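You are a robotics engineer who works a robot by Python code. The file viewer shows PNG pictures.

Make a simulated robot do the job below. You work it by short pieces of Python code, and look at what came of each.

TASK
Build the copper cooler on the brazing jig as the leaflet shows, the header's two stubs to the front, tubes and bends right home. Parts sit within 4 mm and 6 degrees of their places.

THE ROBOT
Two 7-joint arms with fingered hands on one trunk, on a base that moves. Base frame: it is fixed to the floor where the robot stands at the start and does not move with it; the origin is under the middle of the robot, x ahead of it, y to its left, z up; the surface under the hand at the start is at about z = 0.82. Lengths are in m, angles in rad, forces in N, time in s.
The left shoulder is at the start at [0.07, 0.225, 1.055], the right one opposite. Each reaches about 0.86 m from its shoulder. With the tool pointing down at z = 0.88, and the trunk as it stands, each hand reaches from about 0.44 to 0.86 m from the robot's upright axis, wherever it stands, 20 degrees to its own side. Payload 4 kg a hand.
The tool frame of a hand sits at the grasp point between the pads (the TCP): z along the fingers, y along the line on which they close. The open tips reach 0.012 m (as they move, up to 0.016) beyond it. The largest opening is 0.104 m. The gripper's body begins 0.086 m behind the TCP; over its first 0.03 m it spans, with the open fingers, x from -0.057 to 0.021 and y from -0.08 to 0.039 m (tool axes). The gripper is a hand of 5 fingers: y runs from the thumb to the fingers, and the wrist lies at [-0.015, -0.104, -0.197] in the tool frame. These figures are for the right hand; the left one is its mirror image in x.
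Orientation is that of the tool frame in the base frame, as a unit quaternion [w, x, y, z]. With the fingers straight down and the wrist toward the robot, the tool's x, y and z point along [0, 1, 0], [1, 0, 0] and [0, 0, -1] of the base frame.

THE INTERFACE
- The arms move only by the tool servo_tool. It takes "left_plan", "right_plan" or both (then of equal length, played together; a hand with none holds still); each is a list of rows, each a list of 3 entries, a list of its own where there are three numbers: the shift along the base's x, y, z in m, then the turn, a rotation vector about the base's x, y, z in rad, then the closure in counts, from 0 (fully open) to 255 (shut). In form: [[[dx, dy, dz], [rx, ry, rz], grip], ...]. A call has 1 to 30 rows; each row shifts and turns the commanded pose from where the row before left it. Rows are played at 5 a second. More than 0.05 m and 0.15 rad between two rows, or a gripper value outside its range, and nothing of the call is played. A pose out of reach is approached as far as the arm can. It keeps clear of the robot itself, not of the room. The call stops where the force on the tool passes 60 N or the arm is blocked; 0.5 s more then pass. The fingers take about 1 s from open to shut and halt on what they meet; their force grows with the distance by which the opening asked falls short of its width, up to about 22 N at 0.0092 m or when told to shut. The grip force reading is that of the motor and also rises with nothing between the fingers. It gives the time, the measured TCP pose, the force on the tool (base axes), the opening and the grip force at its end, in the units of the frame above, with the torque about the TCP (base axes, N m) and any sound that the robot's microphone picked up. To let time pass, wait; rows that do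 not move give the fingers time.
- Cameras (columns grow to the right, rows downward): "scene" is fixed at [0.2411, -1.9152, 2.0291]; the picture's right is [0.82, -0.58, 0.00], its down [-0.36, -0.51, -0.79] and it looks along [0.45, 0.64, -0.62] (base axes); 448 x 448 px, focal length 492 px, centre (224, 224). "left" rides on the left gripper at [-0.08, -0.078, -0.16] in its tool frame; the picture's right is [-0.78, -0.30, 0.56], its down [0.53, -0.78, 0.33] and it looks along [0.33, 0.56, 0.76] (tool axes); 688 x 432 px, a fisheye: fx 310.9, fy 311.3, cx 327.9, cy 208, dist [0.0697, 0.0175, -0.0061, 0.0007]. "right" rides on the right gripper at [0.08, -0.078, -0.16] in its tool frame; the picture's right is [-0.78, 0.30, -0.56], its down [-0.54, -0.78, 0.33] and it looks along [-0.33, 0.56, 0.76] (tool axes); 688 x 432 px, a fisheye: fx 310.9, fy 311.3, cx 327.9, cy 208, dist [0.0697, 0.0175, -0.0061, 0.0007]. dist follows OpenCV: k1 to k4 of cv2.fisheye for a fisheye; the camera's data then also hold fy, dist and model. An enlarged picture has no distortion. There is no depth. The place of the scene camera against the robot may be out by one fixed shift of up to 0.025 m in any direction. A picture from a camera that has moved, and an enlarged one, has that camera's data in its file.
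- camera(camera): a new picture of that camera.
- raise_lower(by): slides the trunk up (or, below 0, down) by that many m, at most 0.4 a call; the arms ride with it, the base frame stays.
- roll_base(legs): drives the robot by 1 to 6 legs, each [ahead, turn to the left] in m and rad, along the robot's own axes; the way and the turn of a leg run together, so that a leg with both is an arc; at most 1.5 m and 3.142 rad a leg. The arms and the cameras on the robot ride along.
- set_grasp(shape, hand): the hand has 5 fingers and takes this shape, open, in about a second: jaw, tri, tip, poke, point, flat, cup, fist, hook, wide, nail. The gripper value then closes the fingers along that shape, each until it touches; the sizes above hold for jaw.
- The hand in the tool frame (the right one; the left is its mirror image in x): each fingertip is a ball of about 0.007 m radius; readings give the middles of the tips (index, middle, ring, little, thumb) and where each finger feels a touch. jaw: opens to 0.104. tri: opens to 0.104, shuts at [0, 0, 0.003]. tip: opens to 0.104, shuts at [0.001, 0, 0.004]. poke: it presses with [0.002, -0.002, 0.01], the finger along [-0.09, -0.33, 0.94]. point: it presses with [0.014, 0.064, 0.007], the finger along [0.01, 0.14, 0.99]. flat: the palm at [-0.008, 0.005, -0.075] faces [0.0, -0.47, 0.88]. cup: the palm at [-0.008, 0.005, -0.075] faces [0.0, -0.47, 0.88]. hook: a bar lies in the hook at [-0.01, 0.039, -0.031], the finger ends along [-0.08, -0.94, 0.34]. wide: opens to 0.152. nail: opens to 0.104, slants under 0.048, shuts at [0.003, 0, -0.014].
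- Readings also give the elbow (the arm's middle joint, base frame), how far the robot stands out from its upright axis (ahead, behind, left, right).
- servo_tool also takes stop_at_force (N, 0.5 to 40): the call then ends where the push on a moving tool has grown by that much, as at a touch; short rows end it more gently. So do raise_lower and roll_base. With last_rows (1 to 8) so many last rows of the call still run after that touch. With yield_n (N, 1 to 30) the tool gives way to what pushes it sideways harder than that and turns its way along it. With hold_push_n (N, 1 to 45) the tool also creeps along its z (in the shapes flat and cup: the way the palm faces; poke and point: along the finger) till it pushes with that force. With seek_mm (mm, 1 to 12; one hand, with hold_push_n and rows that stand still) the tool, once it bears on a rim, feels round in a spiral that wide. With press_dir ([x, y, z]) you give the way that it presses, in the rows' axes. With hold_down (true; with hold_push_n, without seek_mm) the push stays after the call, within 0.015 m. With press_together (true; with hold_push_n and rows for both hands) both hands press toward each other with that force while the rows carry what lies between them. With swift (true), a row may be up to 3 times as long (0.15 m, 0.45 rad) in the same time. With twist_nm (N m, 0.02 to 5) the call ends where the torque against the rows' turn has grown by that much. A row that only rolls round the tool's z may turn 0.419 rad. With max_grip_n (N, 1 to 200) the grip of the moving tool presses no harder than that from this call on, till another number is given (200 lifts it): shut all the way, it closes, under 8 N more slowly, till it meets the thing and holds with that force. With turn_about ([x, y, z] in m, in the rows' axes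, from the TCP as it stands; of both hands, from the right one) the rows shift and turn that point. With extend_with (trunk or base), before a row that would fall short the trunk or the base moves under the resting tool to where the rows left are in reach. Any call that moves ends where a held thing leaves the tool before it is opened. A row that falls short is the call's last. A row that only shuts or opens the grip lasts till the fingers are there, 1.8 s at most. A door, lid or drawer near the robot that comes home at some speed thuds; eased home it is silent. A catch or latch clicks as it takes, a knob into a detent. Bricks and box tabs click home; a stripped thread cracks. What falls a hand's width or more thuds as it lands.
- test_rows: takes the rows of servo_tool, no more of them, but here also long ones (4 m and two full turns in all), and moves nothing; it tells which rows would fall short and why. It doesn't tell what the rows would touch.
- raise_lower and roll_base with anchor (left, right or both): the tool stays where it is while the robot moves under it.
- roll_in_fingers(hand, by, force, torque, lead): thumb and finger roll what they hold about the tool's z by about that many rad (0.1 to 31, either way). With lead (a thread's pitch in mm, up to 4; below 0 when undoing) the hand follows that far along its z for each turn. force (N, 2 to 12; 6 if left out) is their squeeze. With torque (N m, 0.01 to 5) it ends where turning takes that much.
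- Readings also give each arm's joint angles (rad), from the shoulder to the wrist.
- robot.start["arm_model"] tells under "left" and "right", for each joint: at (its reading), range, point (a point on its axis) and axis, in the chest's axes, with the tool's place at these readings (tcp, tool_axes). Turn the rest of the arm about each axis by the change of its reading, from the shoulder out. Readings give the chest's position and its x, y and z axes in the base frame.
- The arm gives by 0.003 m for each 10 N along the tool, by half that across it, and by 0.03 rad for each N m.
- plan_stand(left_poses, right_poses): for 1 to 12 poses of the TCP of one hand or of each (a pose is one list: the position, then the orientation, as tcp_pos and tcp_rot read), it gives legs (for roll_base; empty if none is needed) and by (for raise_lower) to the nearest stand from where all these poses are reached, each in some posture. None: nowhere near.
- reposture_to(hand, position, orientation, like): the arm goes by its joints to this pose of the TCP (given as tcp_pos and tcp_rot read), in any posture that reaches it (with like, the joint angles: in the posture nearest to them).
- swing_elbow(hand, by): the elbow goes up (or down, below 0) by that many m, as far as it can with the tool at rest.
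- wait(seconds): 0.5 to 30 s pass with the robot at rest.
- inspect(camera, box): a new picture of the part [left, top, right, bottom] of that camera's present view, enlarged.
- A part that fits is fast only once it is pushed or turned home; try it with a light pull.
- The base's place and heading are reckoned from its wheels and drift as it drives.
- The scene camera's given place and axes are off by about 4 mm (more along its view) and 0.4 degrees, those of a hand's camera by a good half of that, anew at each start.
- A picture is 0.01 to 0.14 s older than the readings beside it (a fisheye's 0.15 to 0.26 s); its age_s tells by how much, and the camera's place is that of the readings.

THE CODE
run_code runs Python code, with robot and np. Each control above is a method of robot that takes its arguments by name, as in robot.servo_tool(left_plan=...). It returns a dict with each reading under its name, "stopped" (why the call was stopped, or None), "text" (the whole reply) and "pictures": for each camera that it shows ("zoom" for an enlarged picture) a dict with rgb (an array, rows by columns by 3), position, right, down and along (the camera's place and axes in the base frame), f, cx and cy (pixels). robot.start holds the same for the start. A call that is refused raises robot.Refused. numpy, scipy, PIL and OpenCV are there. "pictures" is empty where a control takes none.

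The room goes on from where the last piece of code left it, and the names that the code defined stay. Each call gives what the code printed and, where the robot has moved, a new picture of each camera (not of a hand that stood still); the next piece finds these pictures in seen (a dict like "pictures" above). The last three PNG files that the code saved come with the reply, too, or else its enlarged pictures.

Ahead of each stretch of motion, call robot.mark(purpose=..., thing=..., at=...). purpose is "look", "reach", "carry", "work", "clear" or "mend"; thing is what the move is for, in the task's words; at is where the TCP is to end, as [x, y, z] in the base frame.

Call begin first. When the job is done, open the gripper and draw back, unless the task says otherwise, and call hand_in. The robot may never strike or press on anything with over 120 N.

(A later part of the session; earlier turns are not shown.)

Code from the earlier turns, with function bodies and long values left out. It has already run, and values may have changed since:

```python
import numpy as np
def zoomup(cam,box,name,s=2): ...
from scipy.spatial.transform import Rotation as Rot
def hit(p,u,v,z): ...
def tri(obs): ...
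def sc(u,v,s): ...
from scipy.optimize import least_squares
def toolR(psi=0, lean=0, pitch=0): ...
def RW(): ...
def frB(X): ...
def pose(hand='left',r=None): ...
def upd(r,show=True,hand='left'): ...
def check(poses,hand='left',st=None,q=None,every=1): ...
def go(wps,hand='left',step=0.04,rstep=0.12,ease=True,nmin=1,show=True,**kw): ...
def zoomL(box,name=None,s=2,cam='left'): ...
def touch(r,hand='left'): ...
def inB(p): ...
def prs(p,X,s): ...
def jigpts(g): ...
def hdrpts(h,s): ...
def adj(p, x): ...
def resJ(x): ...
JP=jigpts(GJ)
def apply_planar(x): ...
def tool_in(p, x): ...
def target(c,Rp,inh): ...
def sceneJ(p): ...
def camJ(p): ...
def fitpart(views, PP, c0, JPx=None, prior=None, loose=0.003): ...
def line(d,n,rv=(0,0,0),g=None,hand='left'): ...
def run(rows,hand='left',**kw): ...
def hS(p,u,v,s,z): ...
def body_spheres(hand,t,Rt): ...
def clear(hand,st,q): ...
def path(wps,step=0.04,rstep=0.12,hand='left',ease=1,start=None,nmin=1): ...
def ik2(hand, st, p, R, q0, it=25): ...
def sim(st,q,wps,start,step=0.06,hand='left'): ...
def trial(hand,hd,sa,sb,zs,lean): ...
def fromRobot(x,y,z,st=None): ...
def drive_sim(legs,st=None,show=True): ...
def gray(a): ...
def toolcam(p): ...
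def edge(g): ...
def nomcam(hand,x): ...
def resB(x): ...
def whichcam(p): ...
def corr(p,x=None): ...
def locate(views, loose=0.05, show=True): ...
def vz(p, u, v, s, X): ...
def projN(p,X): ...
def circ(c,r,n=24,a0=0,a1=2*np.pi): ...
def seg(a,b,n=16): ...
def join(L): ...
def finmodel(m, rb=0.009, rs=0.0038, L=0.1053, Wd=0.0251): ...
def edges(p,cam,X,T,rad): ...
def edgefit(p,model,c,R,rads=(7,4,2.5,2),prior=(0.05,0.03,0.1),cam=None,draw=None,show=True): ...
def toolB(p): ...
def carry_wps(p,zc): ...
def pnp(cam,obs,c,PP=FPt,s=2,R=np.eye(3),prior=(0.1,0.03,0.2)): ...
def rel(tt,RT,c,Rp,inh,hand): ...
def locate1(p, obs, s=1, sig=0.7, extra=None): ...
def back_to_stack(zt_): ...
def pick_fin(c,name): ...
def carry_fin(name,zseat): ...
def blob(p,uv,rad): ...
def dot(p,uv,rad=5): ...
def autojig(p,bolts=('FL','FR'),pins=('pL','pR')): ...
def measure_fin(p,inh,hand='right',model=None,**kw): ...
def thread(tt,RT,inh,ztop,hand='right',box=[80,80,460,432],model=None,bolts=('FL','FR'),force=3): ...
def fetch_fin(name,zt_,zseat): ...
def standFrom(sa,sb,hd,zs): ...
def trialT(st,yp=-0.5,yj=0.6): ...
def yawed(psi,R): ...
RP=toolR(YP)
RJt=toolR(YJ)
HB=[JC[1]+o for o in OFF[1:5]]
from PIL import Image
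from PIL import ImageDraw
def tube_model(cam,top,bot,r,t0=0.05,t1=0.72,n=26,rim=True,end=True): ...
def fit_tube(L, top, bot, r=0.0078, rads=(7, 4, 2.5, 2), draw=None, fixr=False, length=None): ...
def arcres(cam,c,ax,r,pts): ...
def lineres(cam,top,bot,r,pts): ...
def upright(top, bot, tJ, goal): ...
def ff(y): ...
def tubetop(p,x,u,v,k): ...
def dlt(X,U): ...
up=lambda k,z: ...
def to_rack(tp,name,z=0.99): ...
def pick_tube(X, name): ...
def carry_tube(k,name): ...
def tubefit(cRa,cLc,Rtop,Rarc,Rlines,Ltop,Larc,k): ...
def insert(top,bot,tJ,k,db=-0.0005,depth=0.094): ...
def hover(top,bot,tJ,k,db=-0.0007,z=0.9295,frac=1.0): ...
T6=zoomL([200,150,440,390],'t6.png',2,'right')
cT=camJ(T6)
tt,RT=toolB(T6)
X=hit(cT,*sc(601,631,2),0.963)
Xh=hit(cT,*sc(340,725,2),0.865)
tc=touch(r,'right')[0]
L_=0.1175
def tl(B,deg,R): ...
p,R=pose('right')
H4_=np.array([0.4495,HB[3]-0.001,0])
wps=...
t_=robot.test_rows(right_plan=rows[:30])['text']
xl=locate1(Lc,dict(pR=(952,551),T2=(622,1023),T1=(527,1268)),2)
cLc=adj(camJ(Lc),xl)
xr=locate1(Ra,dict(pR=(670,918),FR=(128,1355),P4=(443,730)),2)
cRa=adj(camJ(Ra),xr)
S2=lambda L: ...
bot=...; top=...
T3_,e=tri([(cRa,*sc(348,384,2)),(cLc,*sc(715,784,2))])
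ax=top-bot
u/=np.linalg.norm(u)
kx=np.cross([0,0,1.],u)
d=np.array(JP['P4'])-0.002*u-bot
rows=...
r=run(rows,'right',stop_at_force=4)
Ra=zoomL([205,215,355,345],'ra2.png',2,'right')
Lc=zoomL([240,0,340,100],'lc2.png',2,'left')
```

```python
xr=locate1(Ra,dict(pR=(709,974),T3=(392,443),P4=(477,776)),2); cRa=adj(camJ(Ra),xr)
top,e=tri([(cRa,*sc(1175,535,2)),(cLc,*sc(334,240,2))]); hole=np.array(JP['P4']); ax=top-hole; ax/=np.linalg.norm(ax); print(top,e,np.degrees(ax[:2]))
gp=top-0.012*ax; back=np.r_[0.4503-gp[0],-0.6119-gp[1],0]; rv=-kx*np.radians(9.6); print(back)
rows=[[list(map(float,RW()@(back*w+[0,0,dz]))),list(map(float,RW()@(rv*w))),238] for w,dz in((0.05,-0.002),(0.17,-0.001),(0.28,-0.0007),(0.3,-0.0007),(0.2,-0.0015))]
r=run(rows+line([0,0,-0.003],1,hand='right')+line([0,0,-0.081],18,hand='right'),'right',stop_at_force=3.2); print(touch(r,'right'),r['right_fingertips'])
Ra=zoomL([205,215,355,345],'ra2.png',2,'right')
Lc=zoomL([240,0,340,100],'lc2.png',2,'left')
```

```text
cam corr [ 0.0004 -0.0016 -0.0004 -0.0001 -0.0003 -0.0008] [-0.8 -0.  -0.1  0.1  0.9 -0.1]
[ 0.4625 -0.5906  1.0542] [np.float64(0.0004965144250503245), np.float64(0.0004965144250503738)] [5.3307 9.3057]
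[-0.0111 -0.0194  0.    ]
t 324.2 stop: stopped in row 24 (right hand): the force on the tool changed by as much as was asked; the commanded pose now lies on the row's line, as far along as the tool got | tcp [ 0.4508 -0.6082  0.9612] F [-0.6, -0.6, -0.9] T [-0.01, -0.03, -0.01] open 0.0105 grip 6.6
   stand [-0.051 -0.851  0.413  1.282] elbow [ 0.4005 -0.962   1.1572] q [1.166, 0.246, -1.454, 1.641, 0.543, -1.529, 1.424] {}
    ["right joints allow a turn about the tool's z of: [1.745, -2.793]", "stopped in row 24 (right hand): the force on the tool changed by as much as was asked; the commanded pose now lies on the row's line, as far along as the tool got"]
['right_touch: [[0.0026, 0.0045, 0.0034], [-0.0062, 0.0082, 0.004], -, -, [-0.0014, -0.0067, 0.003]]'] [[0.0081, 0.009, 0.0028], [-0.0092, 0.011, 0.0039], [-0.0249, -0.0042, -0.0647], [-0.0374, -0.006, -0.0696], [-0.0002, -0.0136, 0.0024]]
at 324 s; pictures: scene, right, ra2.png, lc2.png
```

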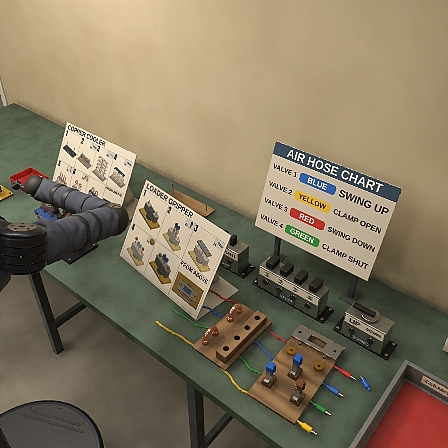

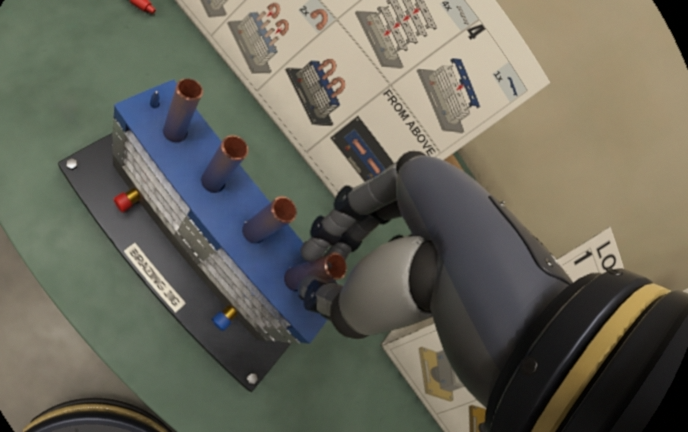

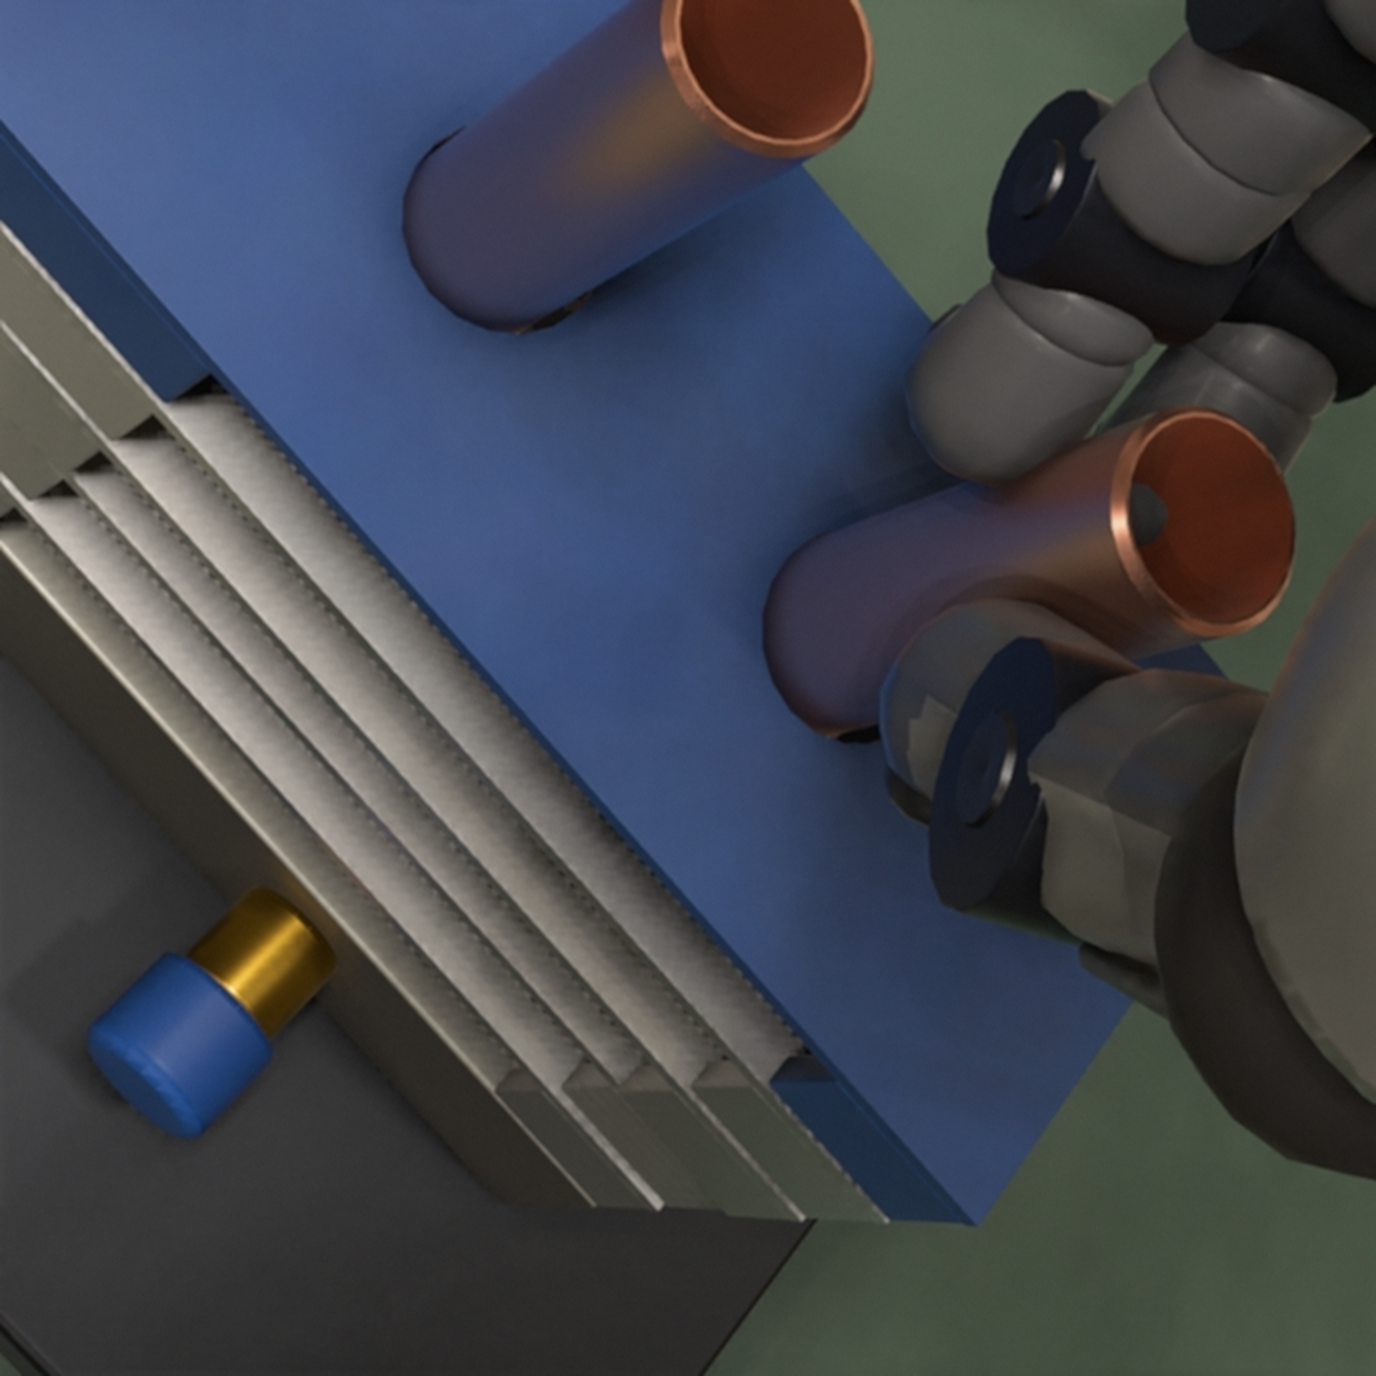

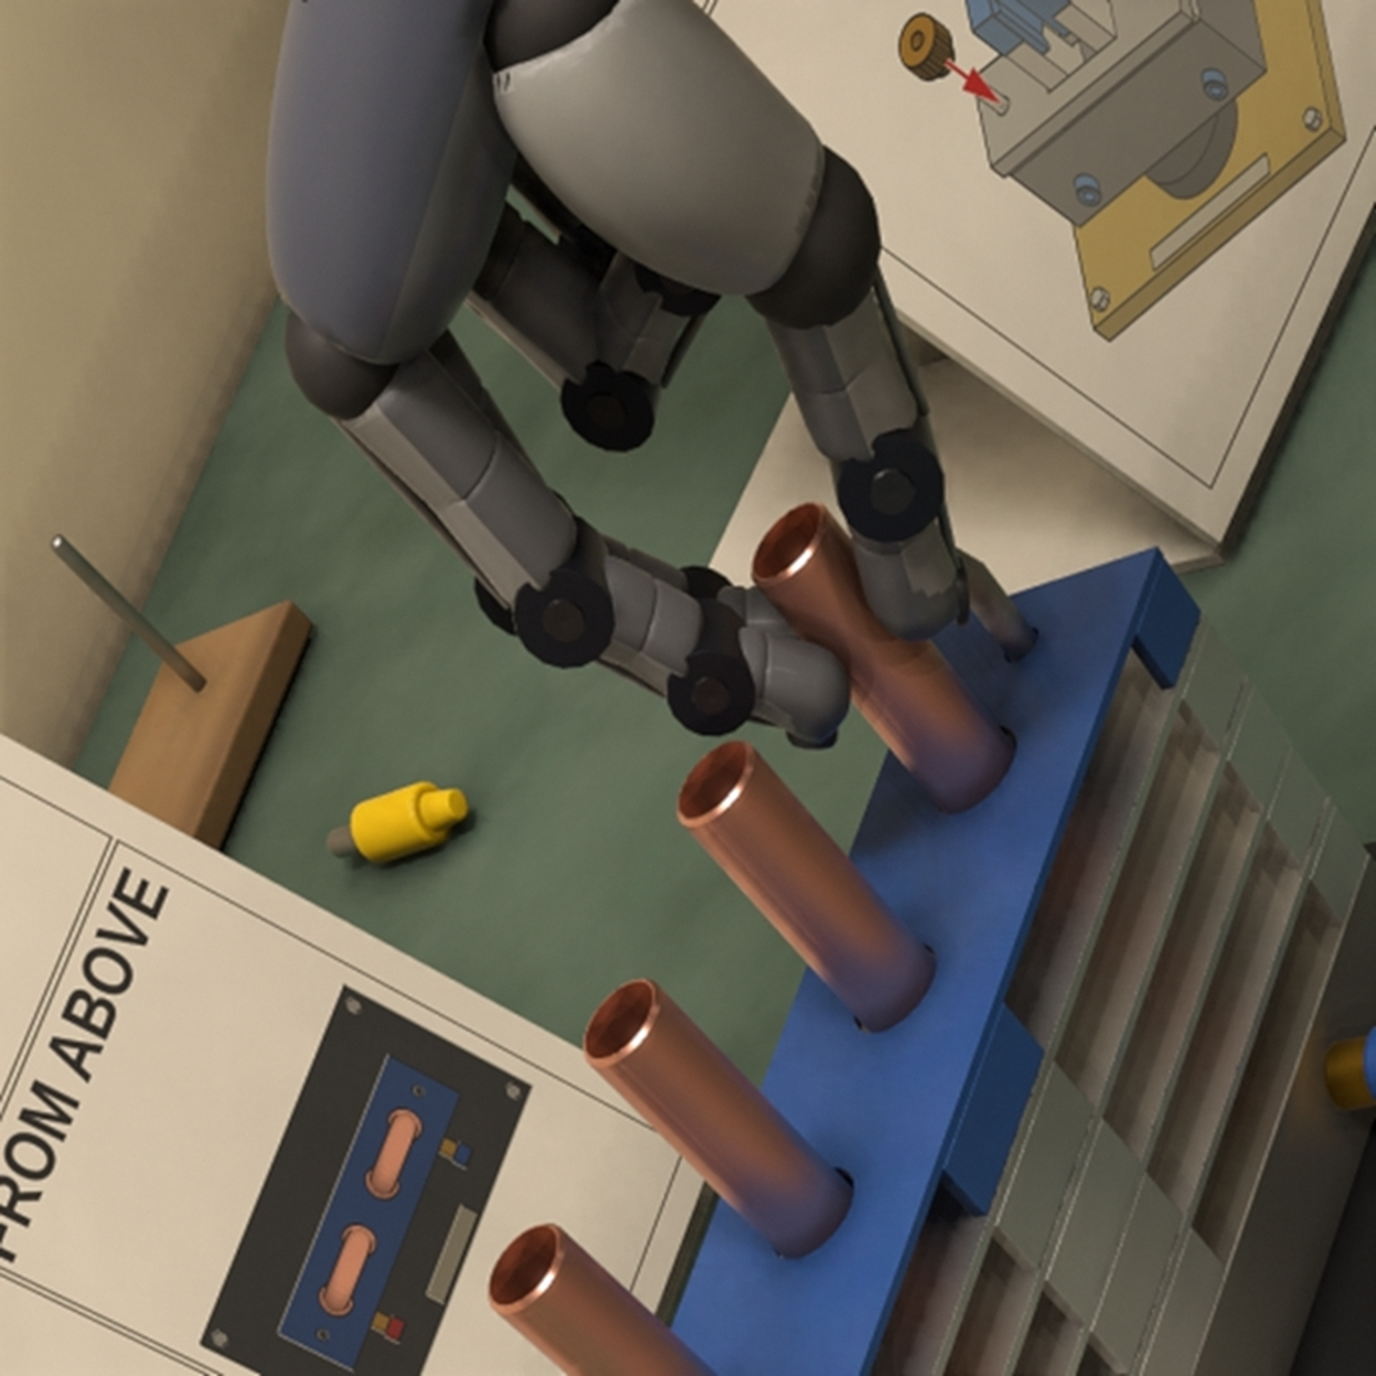

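```python
print(tubetop(Lc,xl,*sc(789,545,2),3))
for nm,a_ in(('near',0.457),('far',0.56)):
    for yaw in(-1.57,1.57):
        print(nm,yaw); check([(np.array([a_,-1.285,0.885]),toolR(yaw))],'right')
```

```text
(np.float64(0.9756), np.float64(3.7))
near -1.57
0 [ 0.457 -1.285  0.885] e0.000 elb [ 0.25 -1.33  1.27] [ 0.6  1.6 -1.3  1.8  0.9 -1.4  2.5] {'loader': 0.037}
near 1.57
0 [ 0.457 -1.285  0.885] e0.000 elb [ 0.23 -1.33  1.27] [ 1.2  1.6 -2.   1.2  2.7 -1.1 -2.1] {'loader': 0.057}
far -1.57
0 [ 0.56  -1.285  0.885] e0.000 elb [ 0.29 -1.29  1.22] [ 0.7  1.4 -1.2  1.4  0.9 -1.5  2.2] {'loader': -0.013}
far 1.57
0 [ 0.56  -1.285  0.885] e0.000 elb [ 0.32 -1.27  1.22] [ 1.   1.2 -1.7  0.6  2.7 -1.4 -2.2] {'loader': 0.018}
at 324 s; pictures: none, as the robot has not moved
```

```python
def RB(lean=0,yaw=-1.5708):  # grasp across the bend's plane; lean>0 tips the wrist toward the bench's front
    return Rot.from_euler('z',yaw+1.5708).as_matrix()@Rot.from_euler('y',-lean).as_matrix()@toolR(-1.5708)
print(RB(0.26))
for ln in(0,0.15,0.26,0.35):
    print(ln); check([(np.array([0.56,-1.285,0.885]),RB(ln)),(np.array([0.56,-1.285,0.92]),RB(ln))],'right')
p,R=pose('right')
wps=[([p[0],p[1],0.985],R,160),([p[0]+0.003,p[1]-0.012,1.01],R,160),([0.48,-0.76,1.03],toolR(0.15),160),([0.50,-1.0,1.03],toolR(-0.25),160),([0.45,-1.23,0.985],toolR(-1.0),160),([0.457,-1.285,0.925],RB(),160)]
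rows,poses=path(wps,hand='right',step=0.045,ease=2); check(poses,'right',every=2); print(len(rows),robot.test_rows(right_plan=rows[:30])['text'][:400])
```

```text
[[ 0.9664 -0.      0.2571]
 [-0.     -1.      0.    ]
 [ 0.2571 -0.     -0.9664]]
0
0 [ 0.56  -1.285  0.885] e0.000 elb [ 0.29 -1.29  1.22] [ 0.7  1.4 -1.2  1.4  0.9 -1.5  2.2] {'loader': -0.013}
1 [ 0.56  -1.285  0.92 ] e0.000 elb [ 0.28 -1.3   1.23] [ 0.8  1.4 -1.2  1.5  0.9 -1.5  2.2] {'loader': -0.017}
0.15
0 [ 0.56  -1.285  0.885] e0.000 elb [ 0.28 -1.31  1.23] [ 0.7  1.4 -1.2  1.6  0.8 -1.4  2.4] {'loader': -0.022}
1 [ 0.56  -1.285  0.92 ] e0.000 elb [ 0.27 -1.31  1.25] [ 0.7  1.5 -1.2  1.6  0.9 -1.4  2.4] {'loader': -0.008}
0.26
0 [ 0.56  -1.285  0.885] e0.000 elb [ 0.27 -1.31  1.24] [ 0.7  1.5 -1.2  1.6  0.7 -1.3  2.6] {'loader': -0.006}
1 [ 0.56  -1.285  0.92 ] e0.000 elb [ 0.26 -1.32  1.26] [ 0.7  1.5 -1.2  1.7  0.8 -1.3  2.5] {'loader': 0.01}
0.35
0 [ 0.56  -1.285  0.885] e0.000 elb [ 0.26 -1.31  1.25] [ 0.6  1.5 -1.3  1.7  0.7 -1.2  2.7] {'loader': 0.009}
1 [ 0.56  -1.285  0.92 ] e0.000 elb [ 0.26 -1.32  1.26] [ 0.7  1.5 -1.2  1.7  0.7 -1.3  2.6] {'loader': 0.026}
0 [ 0.451 -0.608  0.976] e0.000 elb [ 0.4  -0.96  1.16] [ 1.2  0.2 -1.4  1.6  0.6 -1.6  1.4] {}
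2 [ 0.459 -0.644  1.018] e0.000 elb [ 0.42 -0.99  1.18] [ 1.2  0.3 -1.4  1.8  0.6 -1.6  1.4] {}
4 [ 0.476 -0.733  1.029] e0.000 elb [ 0.42 -1.07  1.18] [ 1.2  0.6 -1.3  2.   0.7 -1.7  1.5] {}
6 [ 0.487 -0.819  1.03 ] e0.000 elb [ 0.4  -1.15  1.19] [ 1.2  0.8 -1.3  2.1  0.7 -1.7  1.5] {}
8 [ 0.496 -0.906  1.03 ] e0.000 elb [ 0.36 -1.22  1.21] [ 1.1  1.1 -1.2  2.2  0.7 -1.6  1.6] {}
10 [ 0.5   -0.988  1.03 ] e0.000 elb [ 0.31 -1.28  1.24] [ 1.1  1.3 -1.2  2.3  0.7 -1.6  1.6] {}
12 [ 0.492 -1.068  1.026] e0.000 elb [ 0.26 -1.32  1.27] [ 1.   1.5 -1.2  2.3  0.8 -1.5  1.7] {}
14 [ 0.471 -1.147  1.012] e0.000 elb [ 0.21 -1.34  1.31] [ 1.   1.7 -1.3  2.3  0.8 -1.4  1.8] {}
16 [ 0.453 -1.211  0.994] e0.000 elb [ 0.19 -1.35  1.33] [ 0.9  1.8 -1.4  2.3  0.8 -1.3  2. ] {}
18 [ 0.45  -1.247  0.975] e0.000 elb [ 0.19 -1.34  1.32] [ 0.9  1.8 -1.4  2.2  0.8 -1.4  2.2] {}
20 [ 0.452 -1.273  0.952] e0.000 elb [ 0.21 -1.34  1.31] [ 0.9  1.8 -1.4  2.   0.9 -1.4  2.3] {}
22 [ 0.456 -1.284  0.93 ] e0.000 elb [ 0.23 -1.34  1.29] [ 0.9  1.7 -1.5  1.9  0.9 -1.5  2.4] {}
23 [ 0.457 -1.285  0.925] e0.000 elb [ 0.23 -1.33  1.29] [ 0.9  1.7 -1.5  1.9  0.9 -1.5  2.4] {'loader': 0.056}
24 every row is in reach
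right fingertips at the last pose, as now bent (base frame): [[0.786, -1.131, 0.923], [0.771, -1.138, 0.922], [0.751, -1.127, 0.991], [0.739, -1.13, 0.996], [0.773, -1.112, 0.923]]
at 324 s; pictures: scene
```

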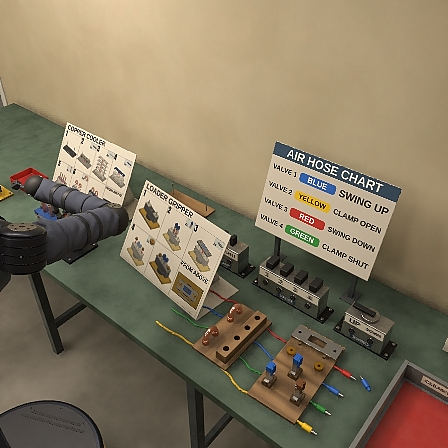

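```python
robot.mark(purpose='clear',thing='fourth tube',at=list(frB(pose('right')[0]+[0,0,0.05])))
r=run(line([0,0,0],1,g=190,hand='right')+line([0,0,0.006],1,g=160,hand='right'),'right')
p,R=pose('right')
robot.mark(purpose='reach',thing='first return bend',at=list(frB([0.457,-1.285,0.885])))
wps=[([p[0],p[1],0.988],R,160),([p[0]+0.003,p[1]-0.012,1.01],R,160),([0.48,-0.76,1.03],toolR(0.15),160),([0.50,-1.0,1.03],toolR(-0.25),160),([0.45,-1.23,0.985],toolR(-1.0),160),([0.457,-1.285,0.925],RB(),160)]
r=go(wps,'right',step=0.045,ease=2)
U1=zoomL([190,150,430,390],'u1.png',2,'right')
SU=zoomup('scene',[185,305,245,365],'su.png',2)
T6L=zoomL([235,10,355,130],'t6l.png',2,'left')
```

```text
t 325.9 stop: None | tcp [ 0.4493 -0.6093  0.9686] F [0.8, 0.5, -0.6] T [0.01, 0.04, 0.01] open 0.0376 grip 0.1
   stand [-0.051 -0.851  0.413  1.282] elbow [ 0.4002 -0.9623  1.1582] q [1.173, 0.248, -1.447, 1.651, 0.552, -1.543, 1.421] {}
    ["right joints allow a turn about the tool's z of: [1.92, -2.793]"]
t 331.5 stop: None | tcp [ 0.4569 -1.2841  0.9238] F [-0.4, 0.4, 0.0] T [0.03, 0.01, -0.01] open 0.0378 grip 0.0
   stand [-0.051 -0.851  0.413  1.282] elbow [ 0.2279 -1.3343  1.29  ] q [0.876, 1.663, -1.456, 1.901, 0.946, -1.468, 2.429] {'loader': 0.056}
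    ["right joints allow a turn about the tool's z of: [0.873, -6.283]"]
   err [-0.105   0.8966 -1.2   ] mm [-0.0003 -0.002   0.0032]
at 332 s; pictures: scene, right, u1.png, su.png, t6l.png
```

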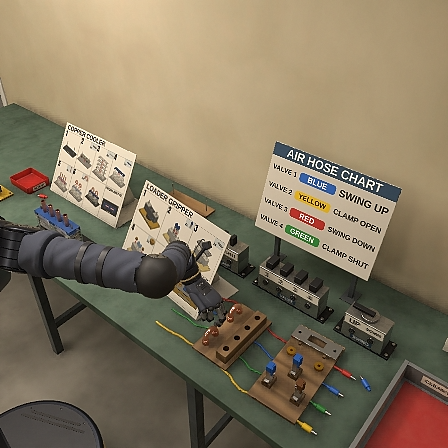

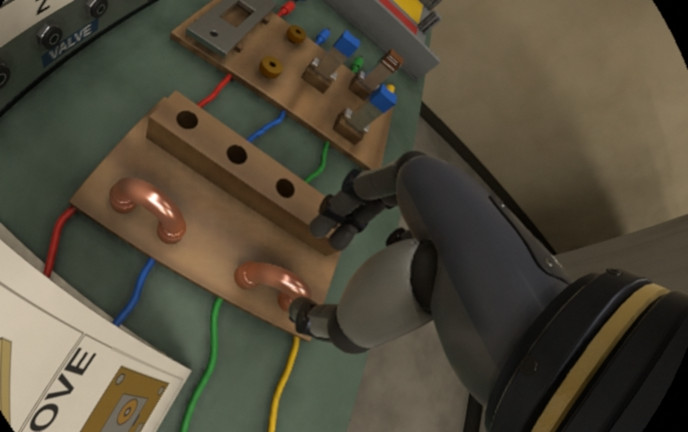

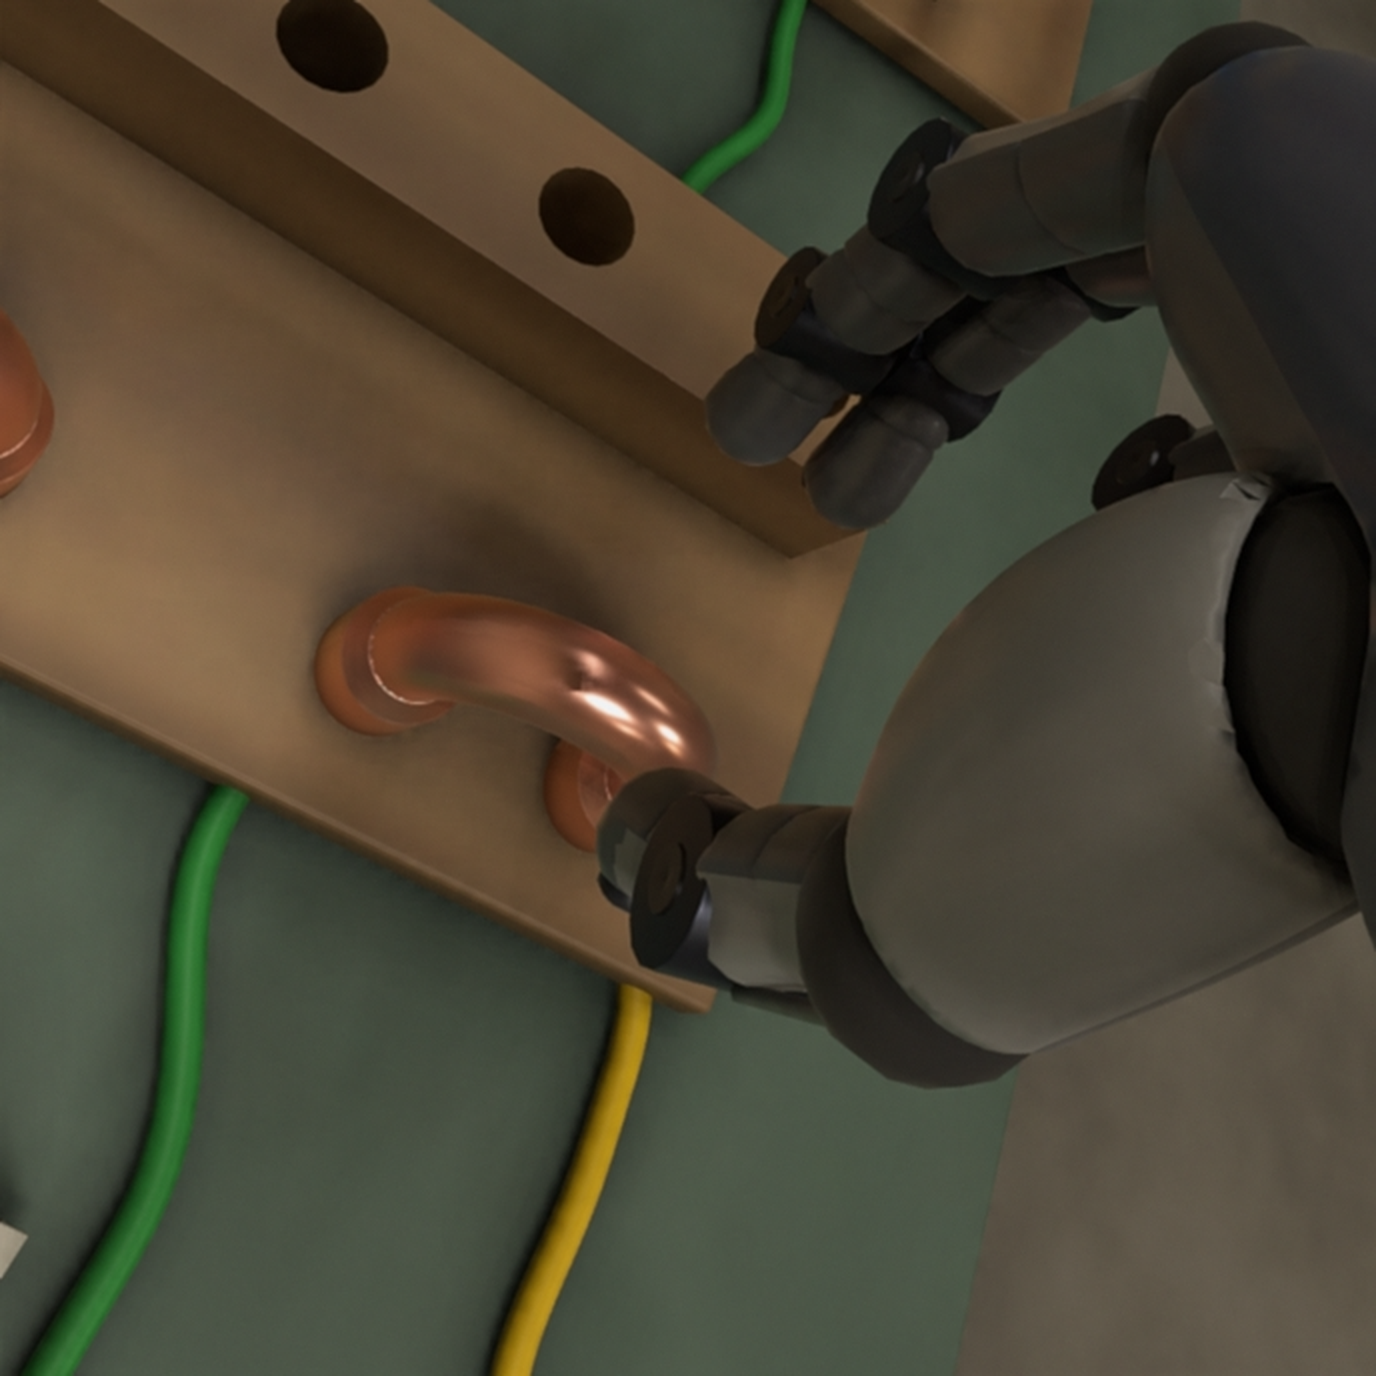

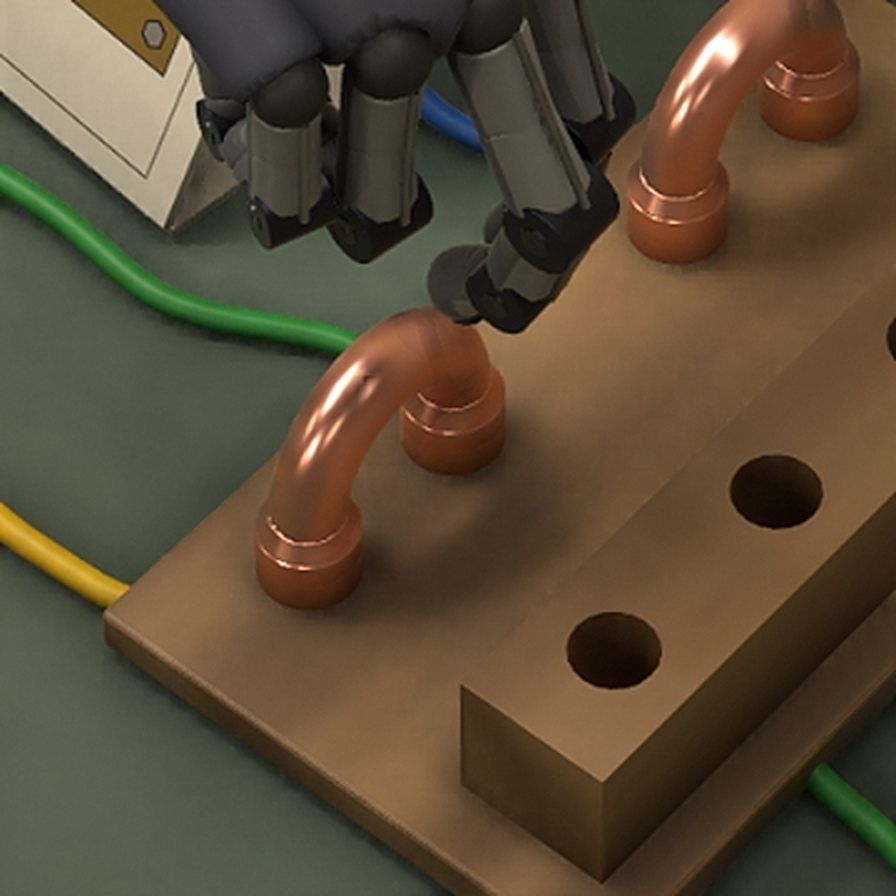

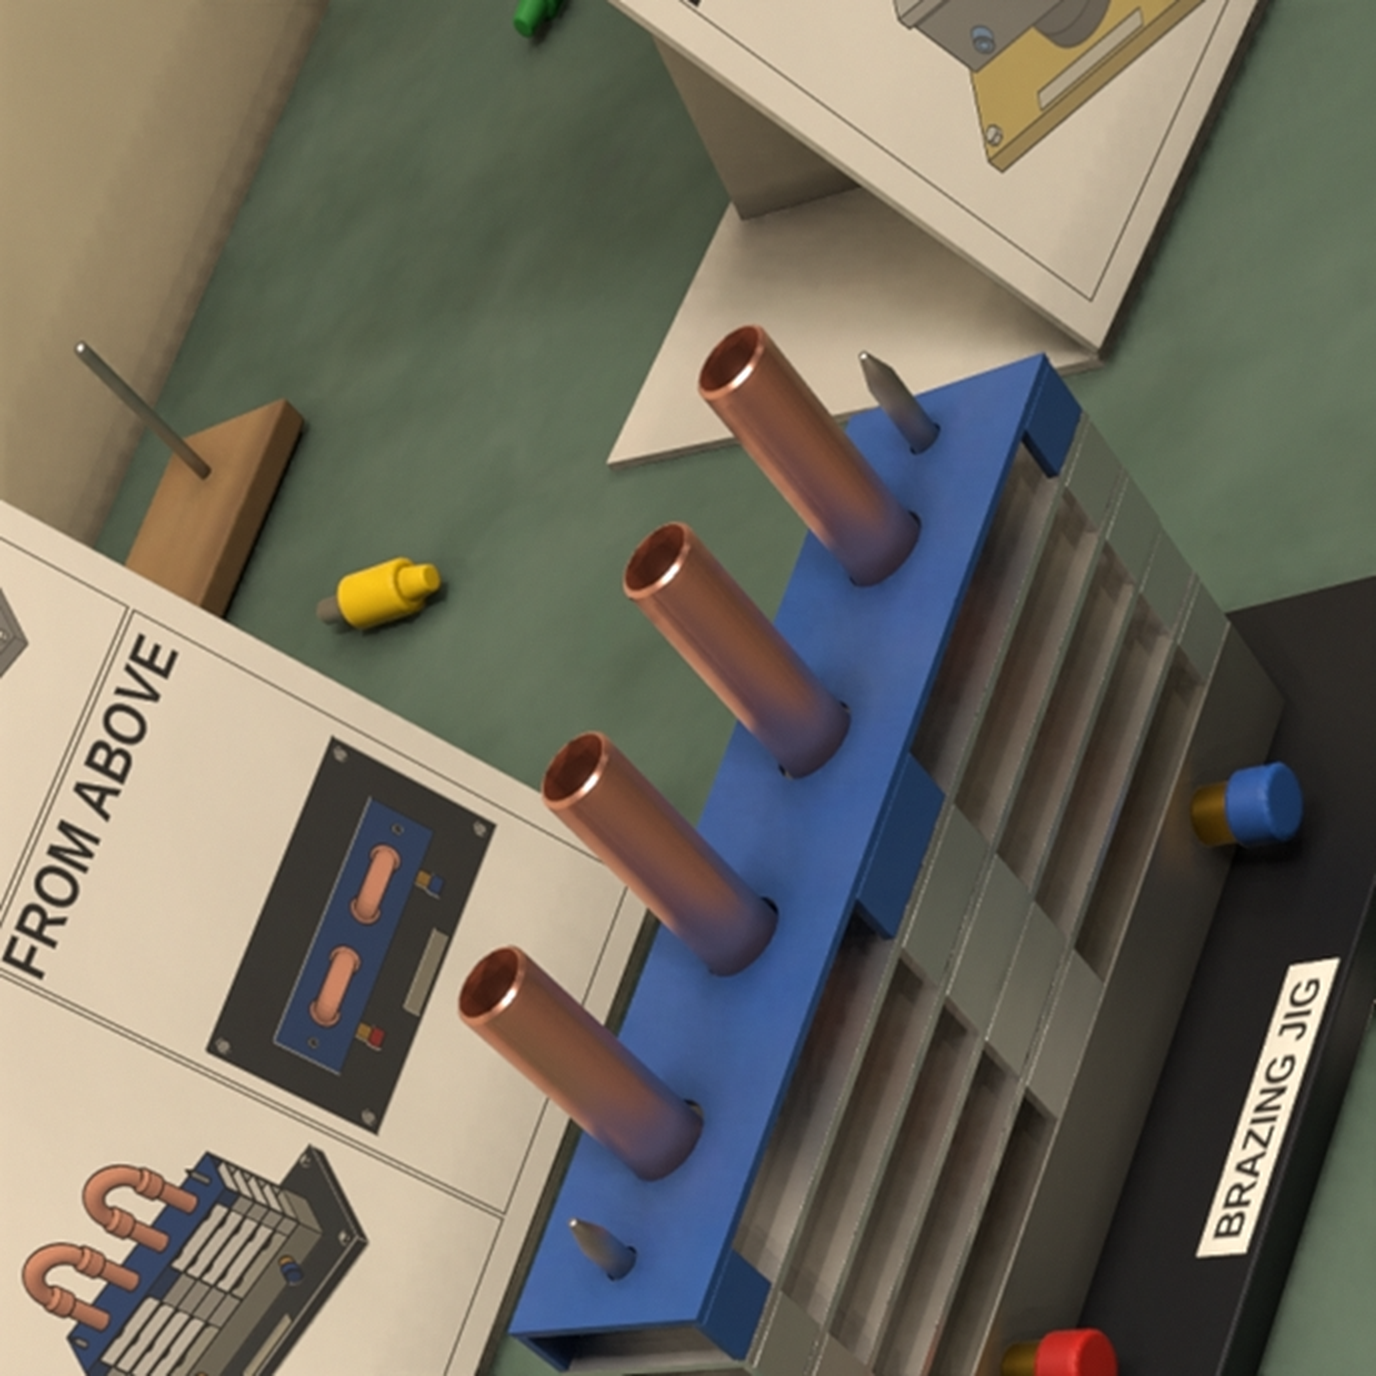

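```python
BP=dict(rs=0.0109,hs=0.014,hc=0.030,r=0.0080,h=0.02205)
def bend_line(P,n=15):
    C=[];T=[];Rr=[]
    for sg in(-1,1):
        for z in np.linspace(0.002,P['hs']-0.002,4): C.append([sg*P['h'],0,z]);T.append([0,0,1.]);Rr.append(P['rs'])
        for z in np.linspace(P['hs']+0.006,P['hc']-0.001,3): C.append([sg*P['h'],0,z]);T.append([0,0,1.]);Rr.append(P['r'])
    for a in np.linspace(0.08,np.pi-0.08,n+8): C.append([P['h']*np.cos(a),0,P['hc']+P['h']*np.sin(a)]);T.append([-np.sin(a),0,np.cos(a)]);Rr.append(P['r'])
    return np.array(C),np.array(T),np.array(Rr)
def bend_model(cam,c,R,P):
    o=R.T@(cam['position']-c); C,T,Rr=bend_line(P); X=[];TT=[]
    for c_,t,r in zip(C,T,Rr):
        v=o-c_; v=v-t*(v@t); d=np.linalg.norm(v); v/=d; w=np.cross(t,v); al=np.arccos(min(1,r/d))
        for sg in(1,-1): X.append(c_+r*(np.cos(al)*v+sg*np.sin(al)*w)); TT.append(t)
    for sg in(-1,1):
        c_=np.array([sg*P['h'],0,0]); v=o-c_; v[2]=0; v/=np.linalg.norm(v); w=np.cross([0,0,1.],v)
        for z,m in((0,11),(P['hs'],7)):
            for a in np.linspace(-1.25,1.25,m): X.append(c_+[0,0,z]+P['rs']*(np.cos(a)*v+np.sin(a)*w)); TT.append(-np.sin(a)*v+np.cos(a)*w)
    return np.array(X)@R.T+c,np.array(TT)@R.T
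def bend_vis(cam,c,R,P,X):
    a=np.linspace(0,np.pi,60); C=np.c_[P['h']*np.cos(a),0*a,P['hc']+P['h']*np.sin(a)]; zs=np.linspace(P['hs'],P['hc'],10)
    C=np.vstack([C]+[np.c_[0*zs+sg*P['h'],0*zs,zs] for sg in(-1,1)]); Xl=(X-c)@R; o=R.T@(cam['position']-c); vis=[]
    for x in Xl:
        d=o-x; d/=np.linalg.norm(d); Q=x+np.arange(0.001,0.07,0.001)[:,None]*d
        inside=(np.linalg.norm(Q[:,None]-C[None],axis=2).min(1)<P['r']-0.0004)|((np.hypot(abs(Q[:,0])-P['h'],Q[:,1])<P['rs']-0.0004)&(Q[:,2]>0)&(Q[:,2]<P['hs']))
        vis.append(not inside.any())
    return np.array(vis)
def fit_bend(L,c,R,free=(),rads=(9,6,4,2.5),prior=(0.01,0.01,0.01,0.1,0.1,0.2),draw=None,shift=()):
    # L: (picture, camera); shift: indices of cameras that get their own small offset
    nf=len(free); x=np.zeros(6+nf+3*len(shift)); c=np.array(c,float)
    def st(y): 
        P=dict(BP); [P.__setitem__(k,BP[k]+y[6+i]) for i,k in enumerate(free)]
        cams=[dict(cm) for _,cm in L]
        for j,i in enumerate(shift): cams[i]['position']=cams[i]['position']+y[6+nf+3*j:9+nf+3*j]
        return c+y[:3],Rot.from_rotvec(y[3:6]).as_matrix()@R,P,cams
    for rad in rads:
        c1,R1,P,cams=st(x); O=[]
        for (p,_),cm in zip(L,cams):
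            X,T=bend_model(cm,c1,R1,P); E,n,ok=edges(p,cm,X,T,rad); ok&=bend_vis(cm,c1,R1,P,X)
            img=p['rgb'].astype(float); cop=np.zeros(len(X),bool)
            for sg in(-1,1):
                q=np.clip(np.round(E+sg*3*n).astype(int),0,img.shape[0]-1); px=img[q[:,1],q[:,0]]; cop|=(px[:,0]>1.45*px[:,2])&(px[:,0]>1.3*px[:,1])
            O.append((E,n,ok&cop))
        def f(y):
            c2,R2,P2,cs=st(y)
            return np.concatenate([(((projN(cm,bend_model(cm,c2,R2,P2)[0])-E)*n).sum(1))[ok] for cm,(E,n,ok) in zip(cs,O)]+[y[:6]/np.array(prior),y[6:6+nf]/0.004,y[6+nf:]/0.002])
        s=least_squares(f,x,loss='soft_l1' if rad>3 else 'cauchy',f_scale=0.7,x_scale=0.002,max_nfev=15); x=s.x
    c1,R1,P,cams=st(x); e=s.fun[:-len(x)]
    print('bend c',c1,'rot',np.round(Rot.from_matrix(R1).as_rotvec(),3),{k:round(P[k],4) for k in free},x[6+nf:],'n',[int(o[2].sum()) for o in O],'med',round(float(np.median(abs(e))),2))
    if draw:
        ims=[]
        for (p,_),cm,o in zip(L,cams,O):
            im=Image.fromarray(p['rgb']).resize((688,688)); k=688/p['rgb'].shape[0]; d=ImageDraw.Draw(im)
            for (u_,v_),ok in zip(projN(cm,bend_model(cm,c1,R1,P)[0]),o[2]):
                u_,v_=(u_+0.5)*k-0.5,(v_+0.5)*k-0.5
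                if ok: d.ellipse([u_-1,v_-1,u_+1,v_+1],fill=(0,255,255))
            ims.append(np.array(im))
        Image.fromarray(np.hstack(ims)).save(draw)
    return c1,R1,P
cU=camJ(U1); cS=camJ(SU)
print(hit(cU,*sc(380,668,2),0.831),hit(cU,*sc(605,790,2),0.831),hit(cU,*sc(586,216,2),0.865),hit(cU,*sc(332,42,2),0.865))
print(hit(cS,*sc(309,571,2),0.831),hit(cS,*sc(453,436,2),0.831),hit(cS,*sc(614,650,2),0.865),hit(cS,*sc(776,491,2),0.865))
```

```text
[ 0.4724 -1.2835  0.831 ] [ 0.4268 -1.283   0.831 ] [ 0.4836 -1.3581  0.865 ] [ 0.5337 -1.3585  0.865 ]
[ 0.4286 -1.2895  0.831 ] [ 0.4732 -1.2897  0.831 ] [ 0.4324 -1.3656  0.865 ] [ 0.4826 -1.3659  0.865 ]
at 332 s; pictures: none, as the robot has not moved
```

```python
cS2=dict(cS); cS2['position']=cS['position']+[0.001,0.0072,0]
U2=zoomL([215,235,345,345],None,1,'right'); cU2=camJ(U2)
cb,Rb,Pb=fit_bend([(U2,cU2),(SU,cS2)],[0.4503,-1.2828,0.831],np.eye(3),free=('rs','hs','hc','r'),rads=(10,7,5,3.5,2.5),prior=(0.01,0.01,0.001,0.005,0.005,0.2),draw='bf.png',shift=(1,))
BP.update(Pb); tt,RT=toolB(U2); print(RT.T@(cb+[0,0,BP['hc']+BP['h']]-tt))
```

```text
bend c [ 0.451  -1.2825  0.8333] rot [ 0.005 -0.002 -0.01 ] {'rs': np.float64(0.0108), 'hs': np.float64(0.0131), 'hc': np.float64(0.0279), 'r': np.float64(0.0081)} [-0.0003  0.0006  0.0003] n [50, 69] med 0.26
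[-0.006  -0.0017  0.0406]
at 332 s; pictures: bf.png
```

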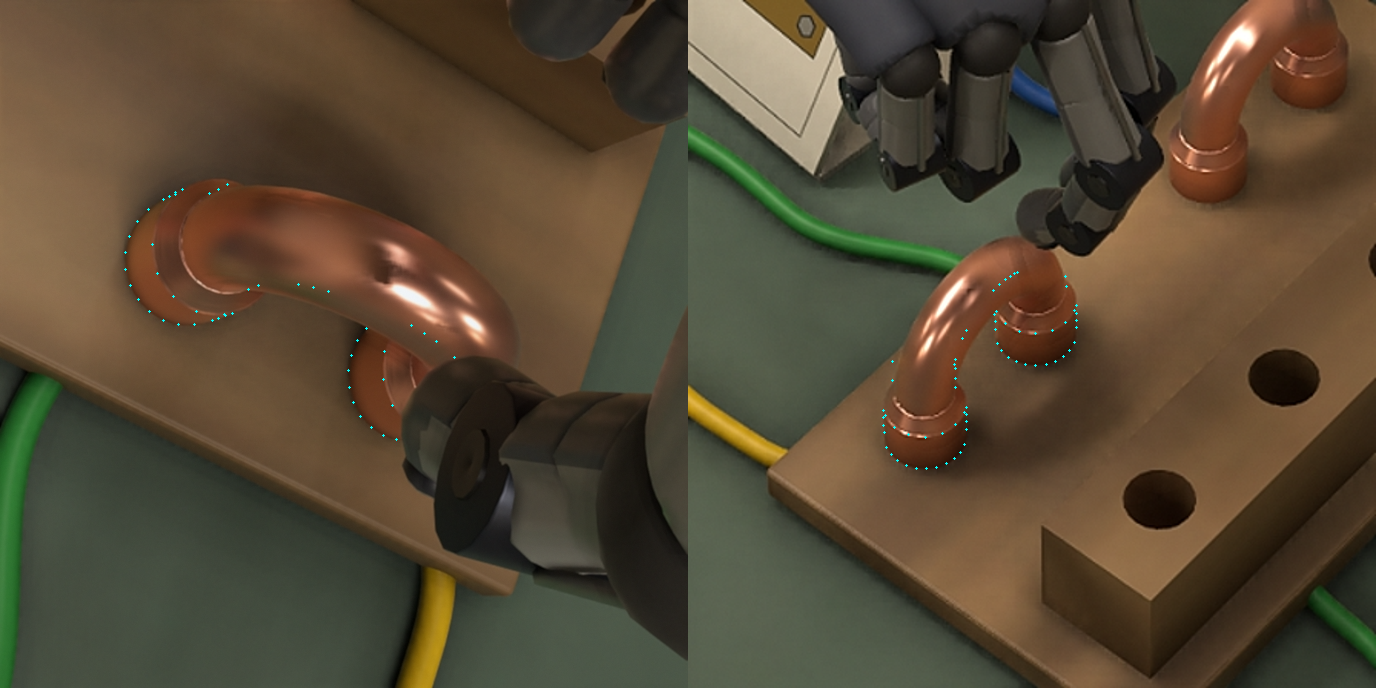

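```python
def show_bend(L,c,R,name,P=None):
    P=P or BP; ims=[]
    for p,cm in L:
        im=Image.fromarray(p['rgb']).resize((688,688)); k=688/p['rgb'].shape[0]; d=ImageDraw.Draw(im); X=bend_model(cm,c,R,P)[0]
        for (u_,v_),ok in zip(projN(cm,X),bend_vis(cm,c,R,P,X)):
            u_,v_=(u_+0.5)*k-0.5,(v_+0.5)*k-0.5; d.ellipse([u_-1,v_-1,u_+1,v_+1],fill=(0,255,255) if ok else (0,0,255))
        ims.append(np.array(im))
    Image.fromarray(np.hstack(ims)).save(name)
show_bend([(U2,cU2),(SU,cS2)],cb,Rb,'bf2.png')
```

```text
at 332 s; pictures: bf2.png
```

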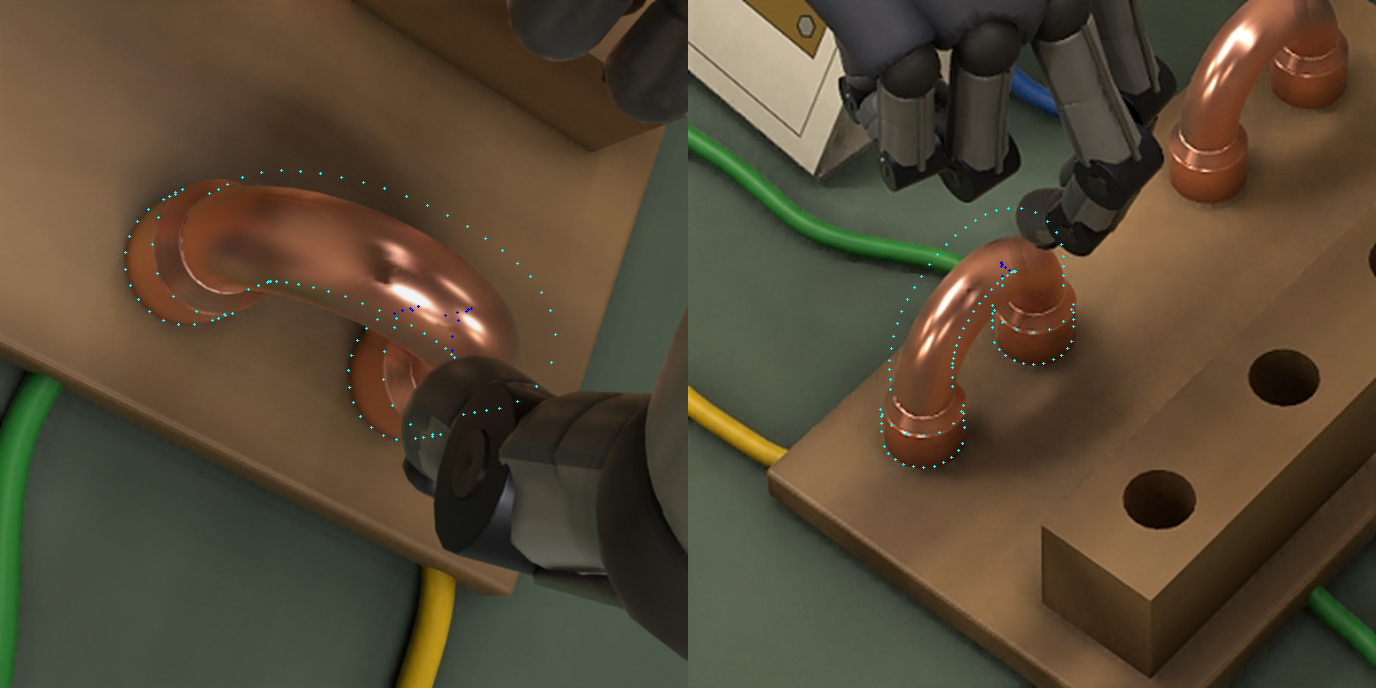

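```python
def bend_line(P,n=15):
    C=[];T=[];Rr=[]
    for sg in(-1,1):
        for z in np.linspace(0.002,P['hs']-0.002,4): C.append([sg*P['h'],0,z]);T.append([0,0,1.]);Rr.append(P['rs'])
    for a in np.linspace(0.15,np.pi-0.15,n+10): C.append([P['h']*np.cos(a),0,P['hc']+P['h']*np.sin(a)]);T.append([-np.sin(a),0,np.cos(a)]);Rr.append(P['r'])
    return np.array(C),np.array(T),np.array(Rr)
BP.update(hc=0.019)
cb,Rb,Pb=fit_bend([(U2,cU2),(SU,cS2)],[0.4508,-1.2826,0.8325],np.eye(3),free=('rs','hs','hc','r'),rads=(10,7,5,3.5,2.5),prior=(0.01,0.01,0.001,0.005,0.005,0.2),draw='bf3.png',shift=(1,))
BP.update(Pb); tt,RT=toolB(U2); print(RT.T@(cb+[0,0,BP['hc']+BP['h']]-tt))
```

```text
bend c [ 0.451  -1.2825  0.8334] rot [ 0.003 -0.001 -0.011] {'rs': np.float64(0.0108), 'hs': np.float64(0.0131), 'hc': np.float64(0.0176), 'r': np.float64(0.008)} [-0.0002  0.0004  0.0005] n [80, 93] med 0.25
[-0.0059 -0.0016  0.0508]
at 332 s; pictures: bf3.png
```

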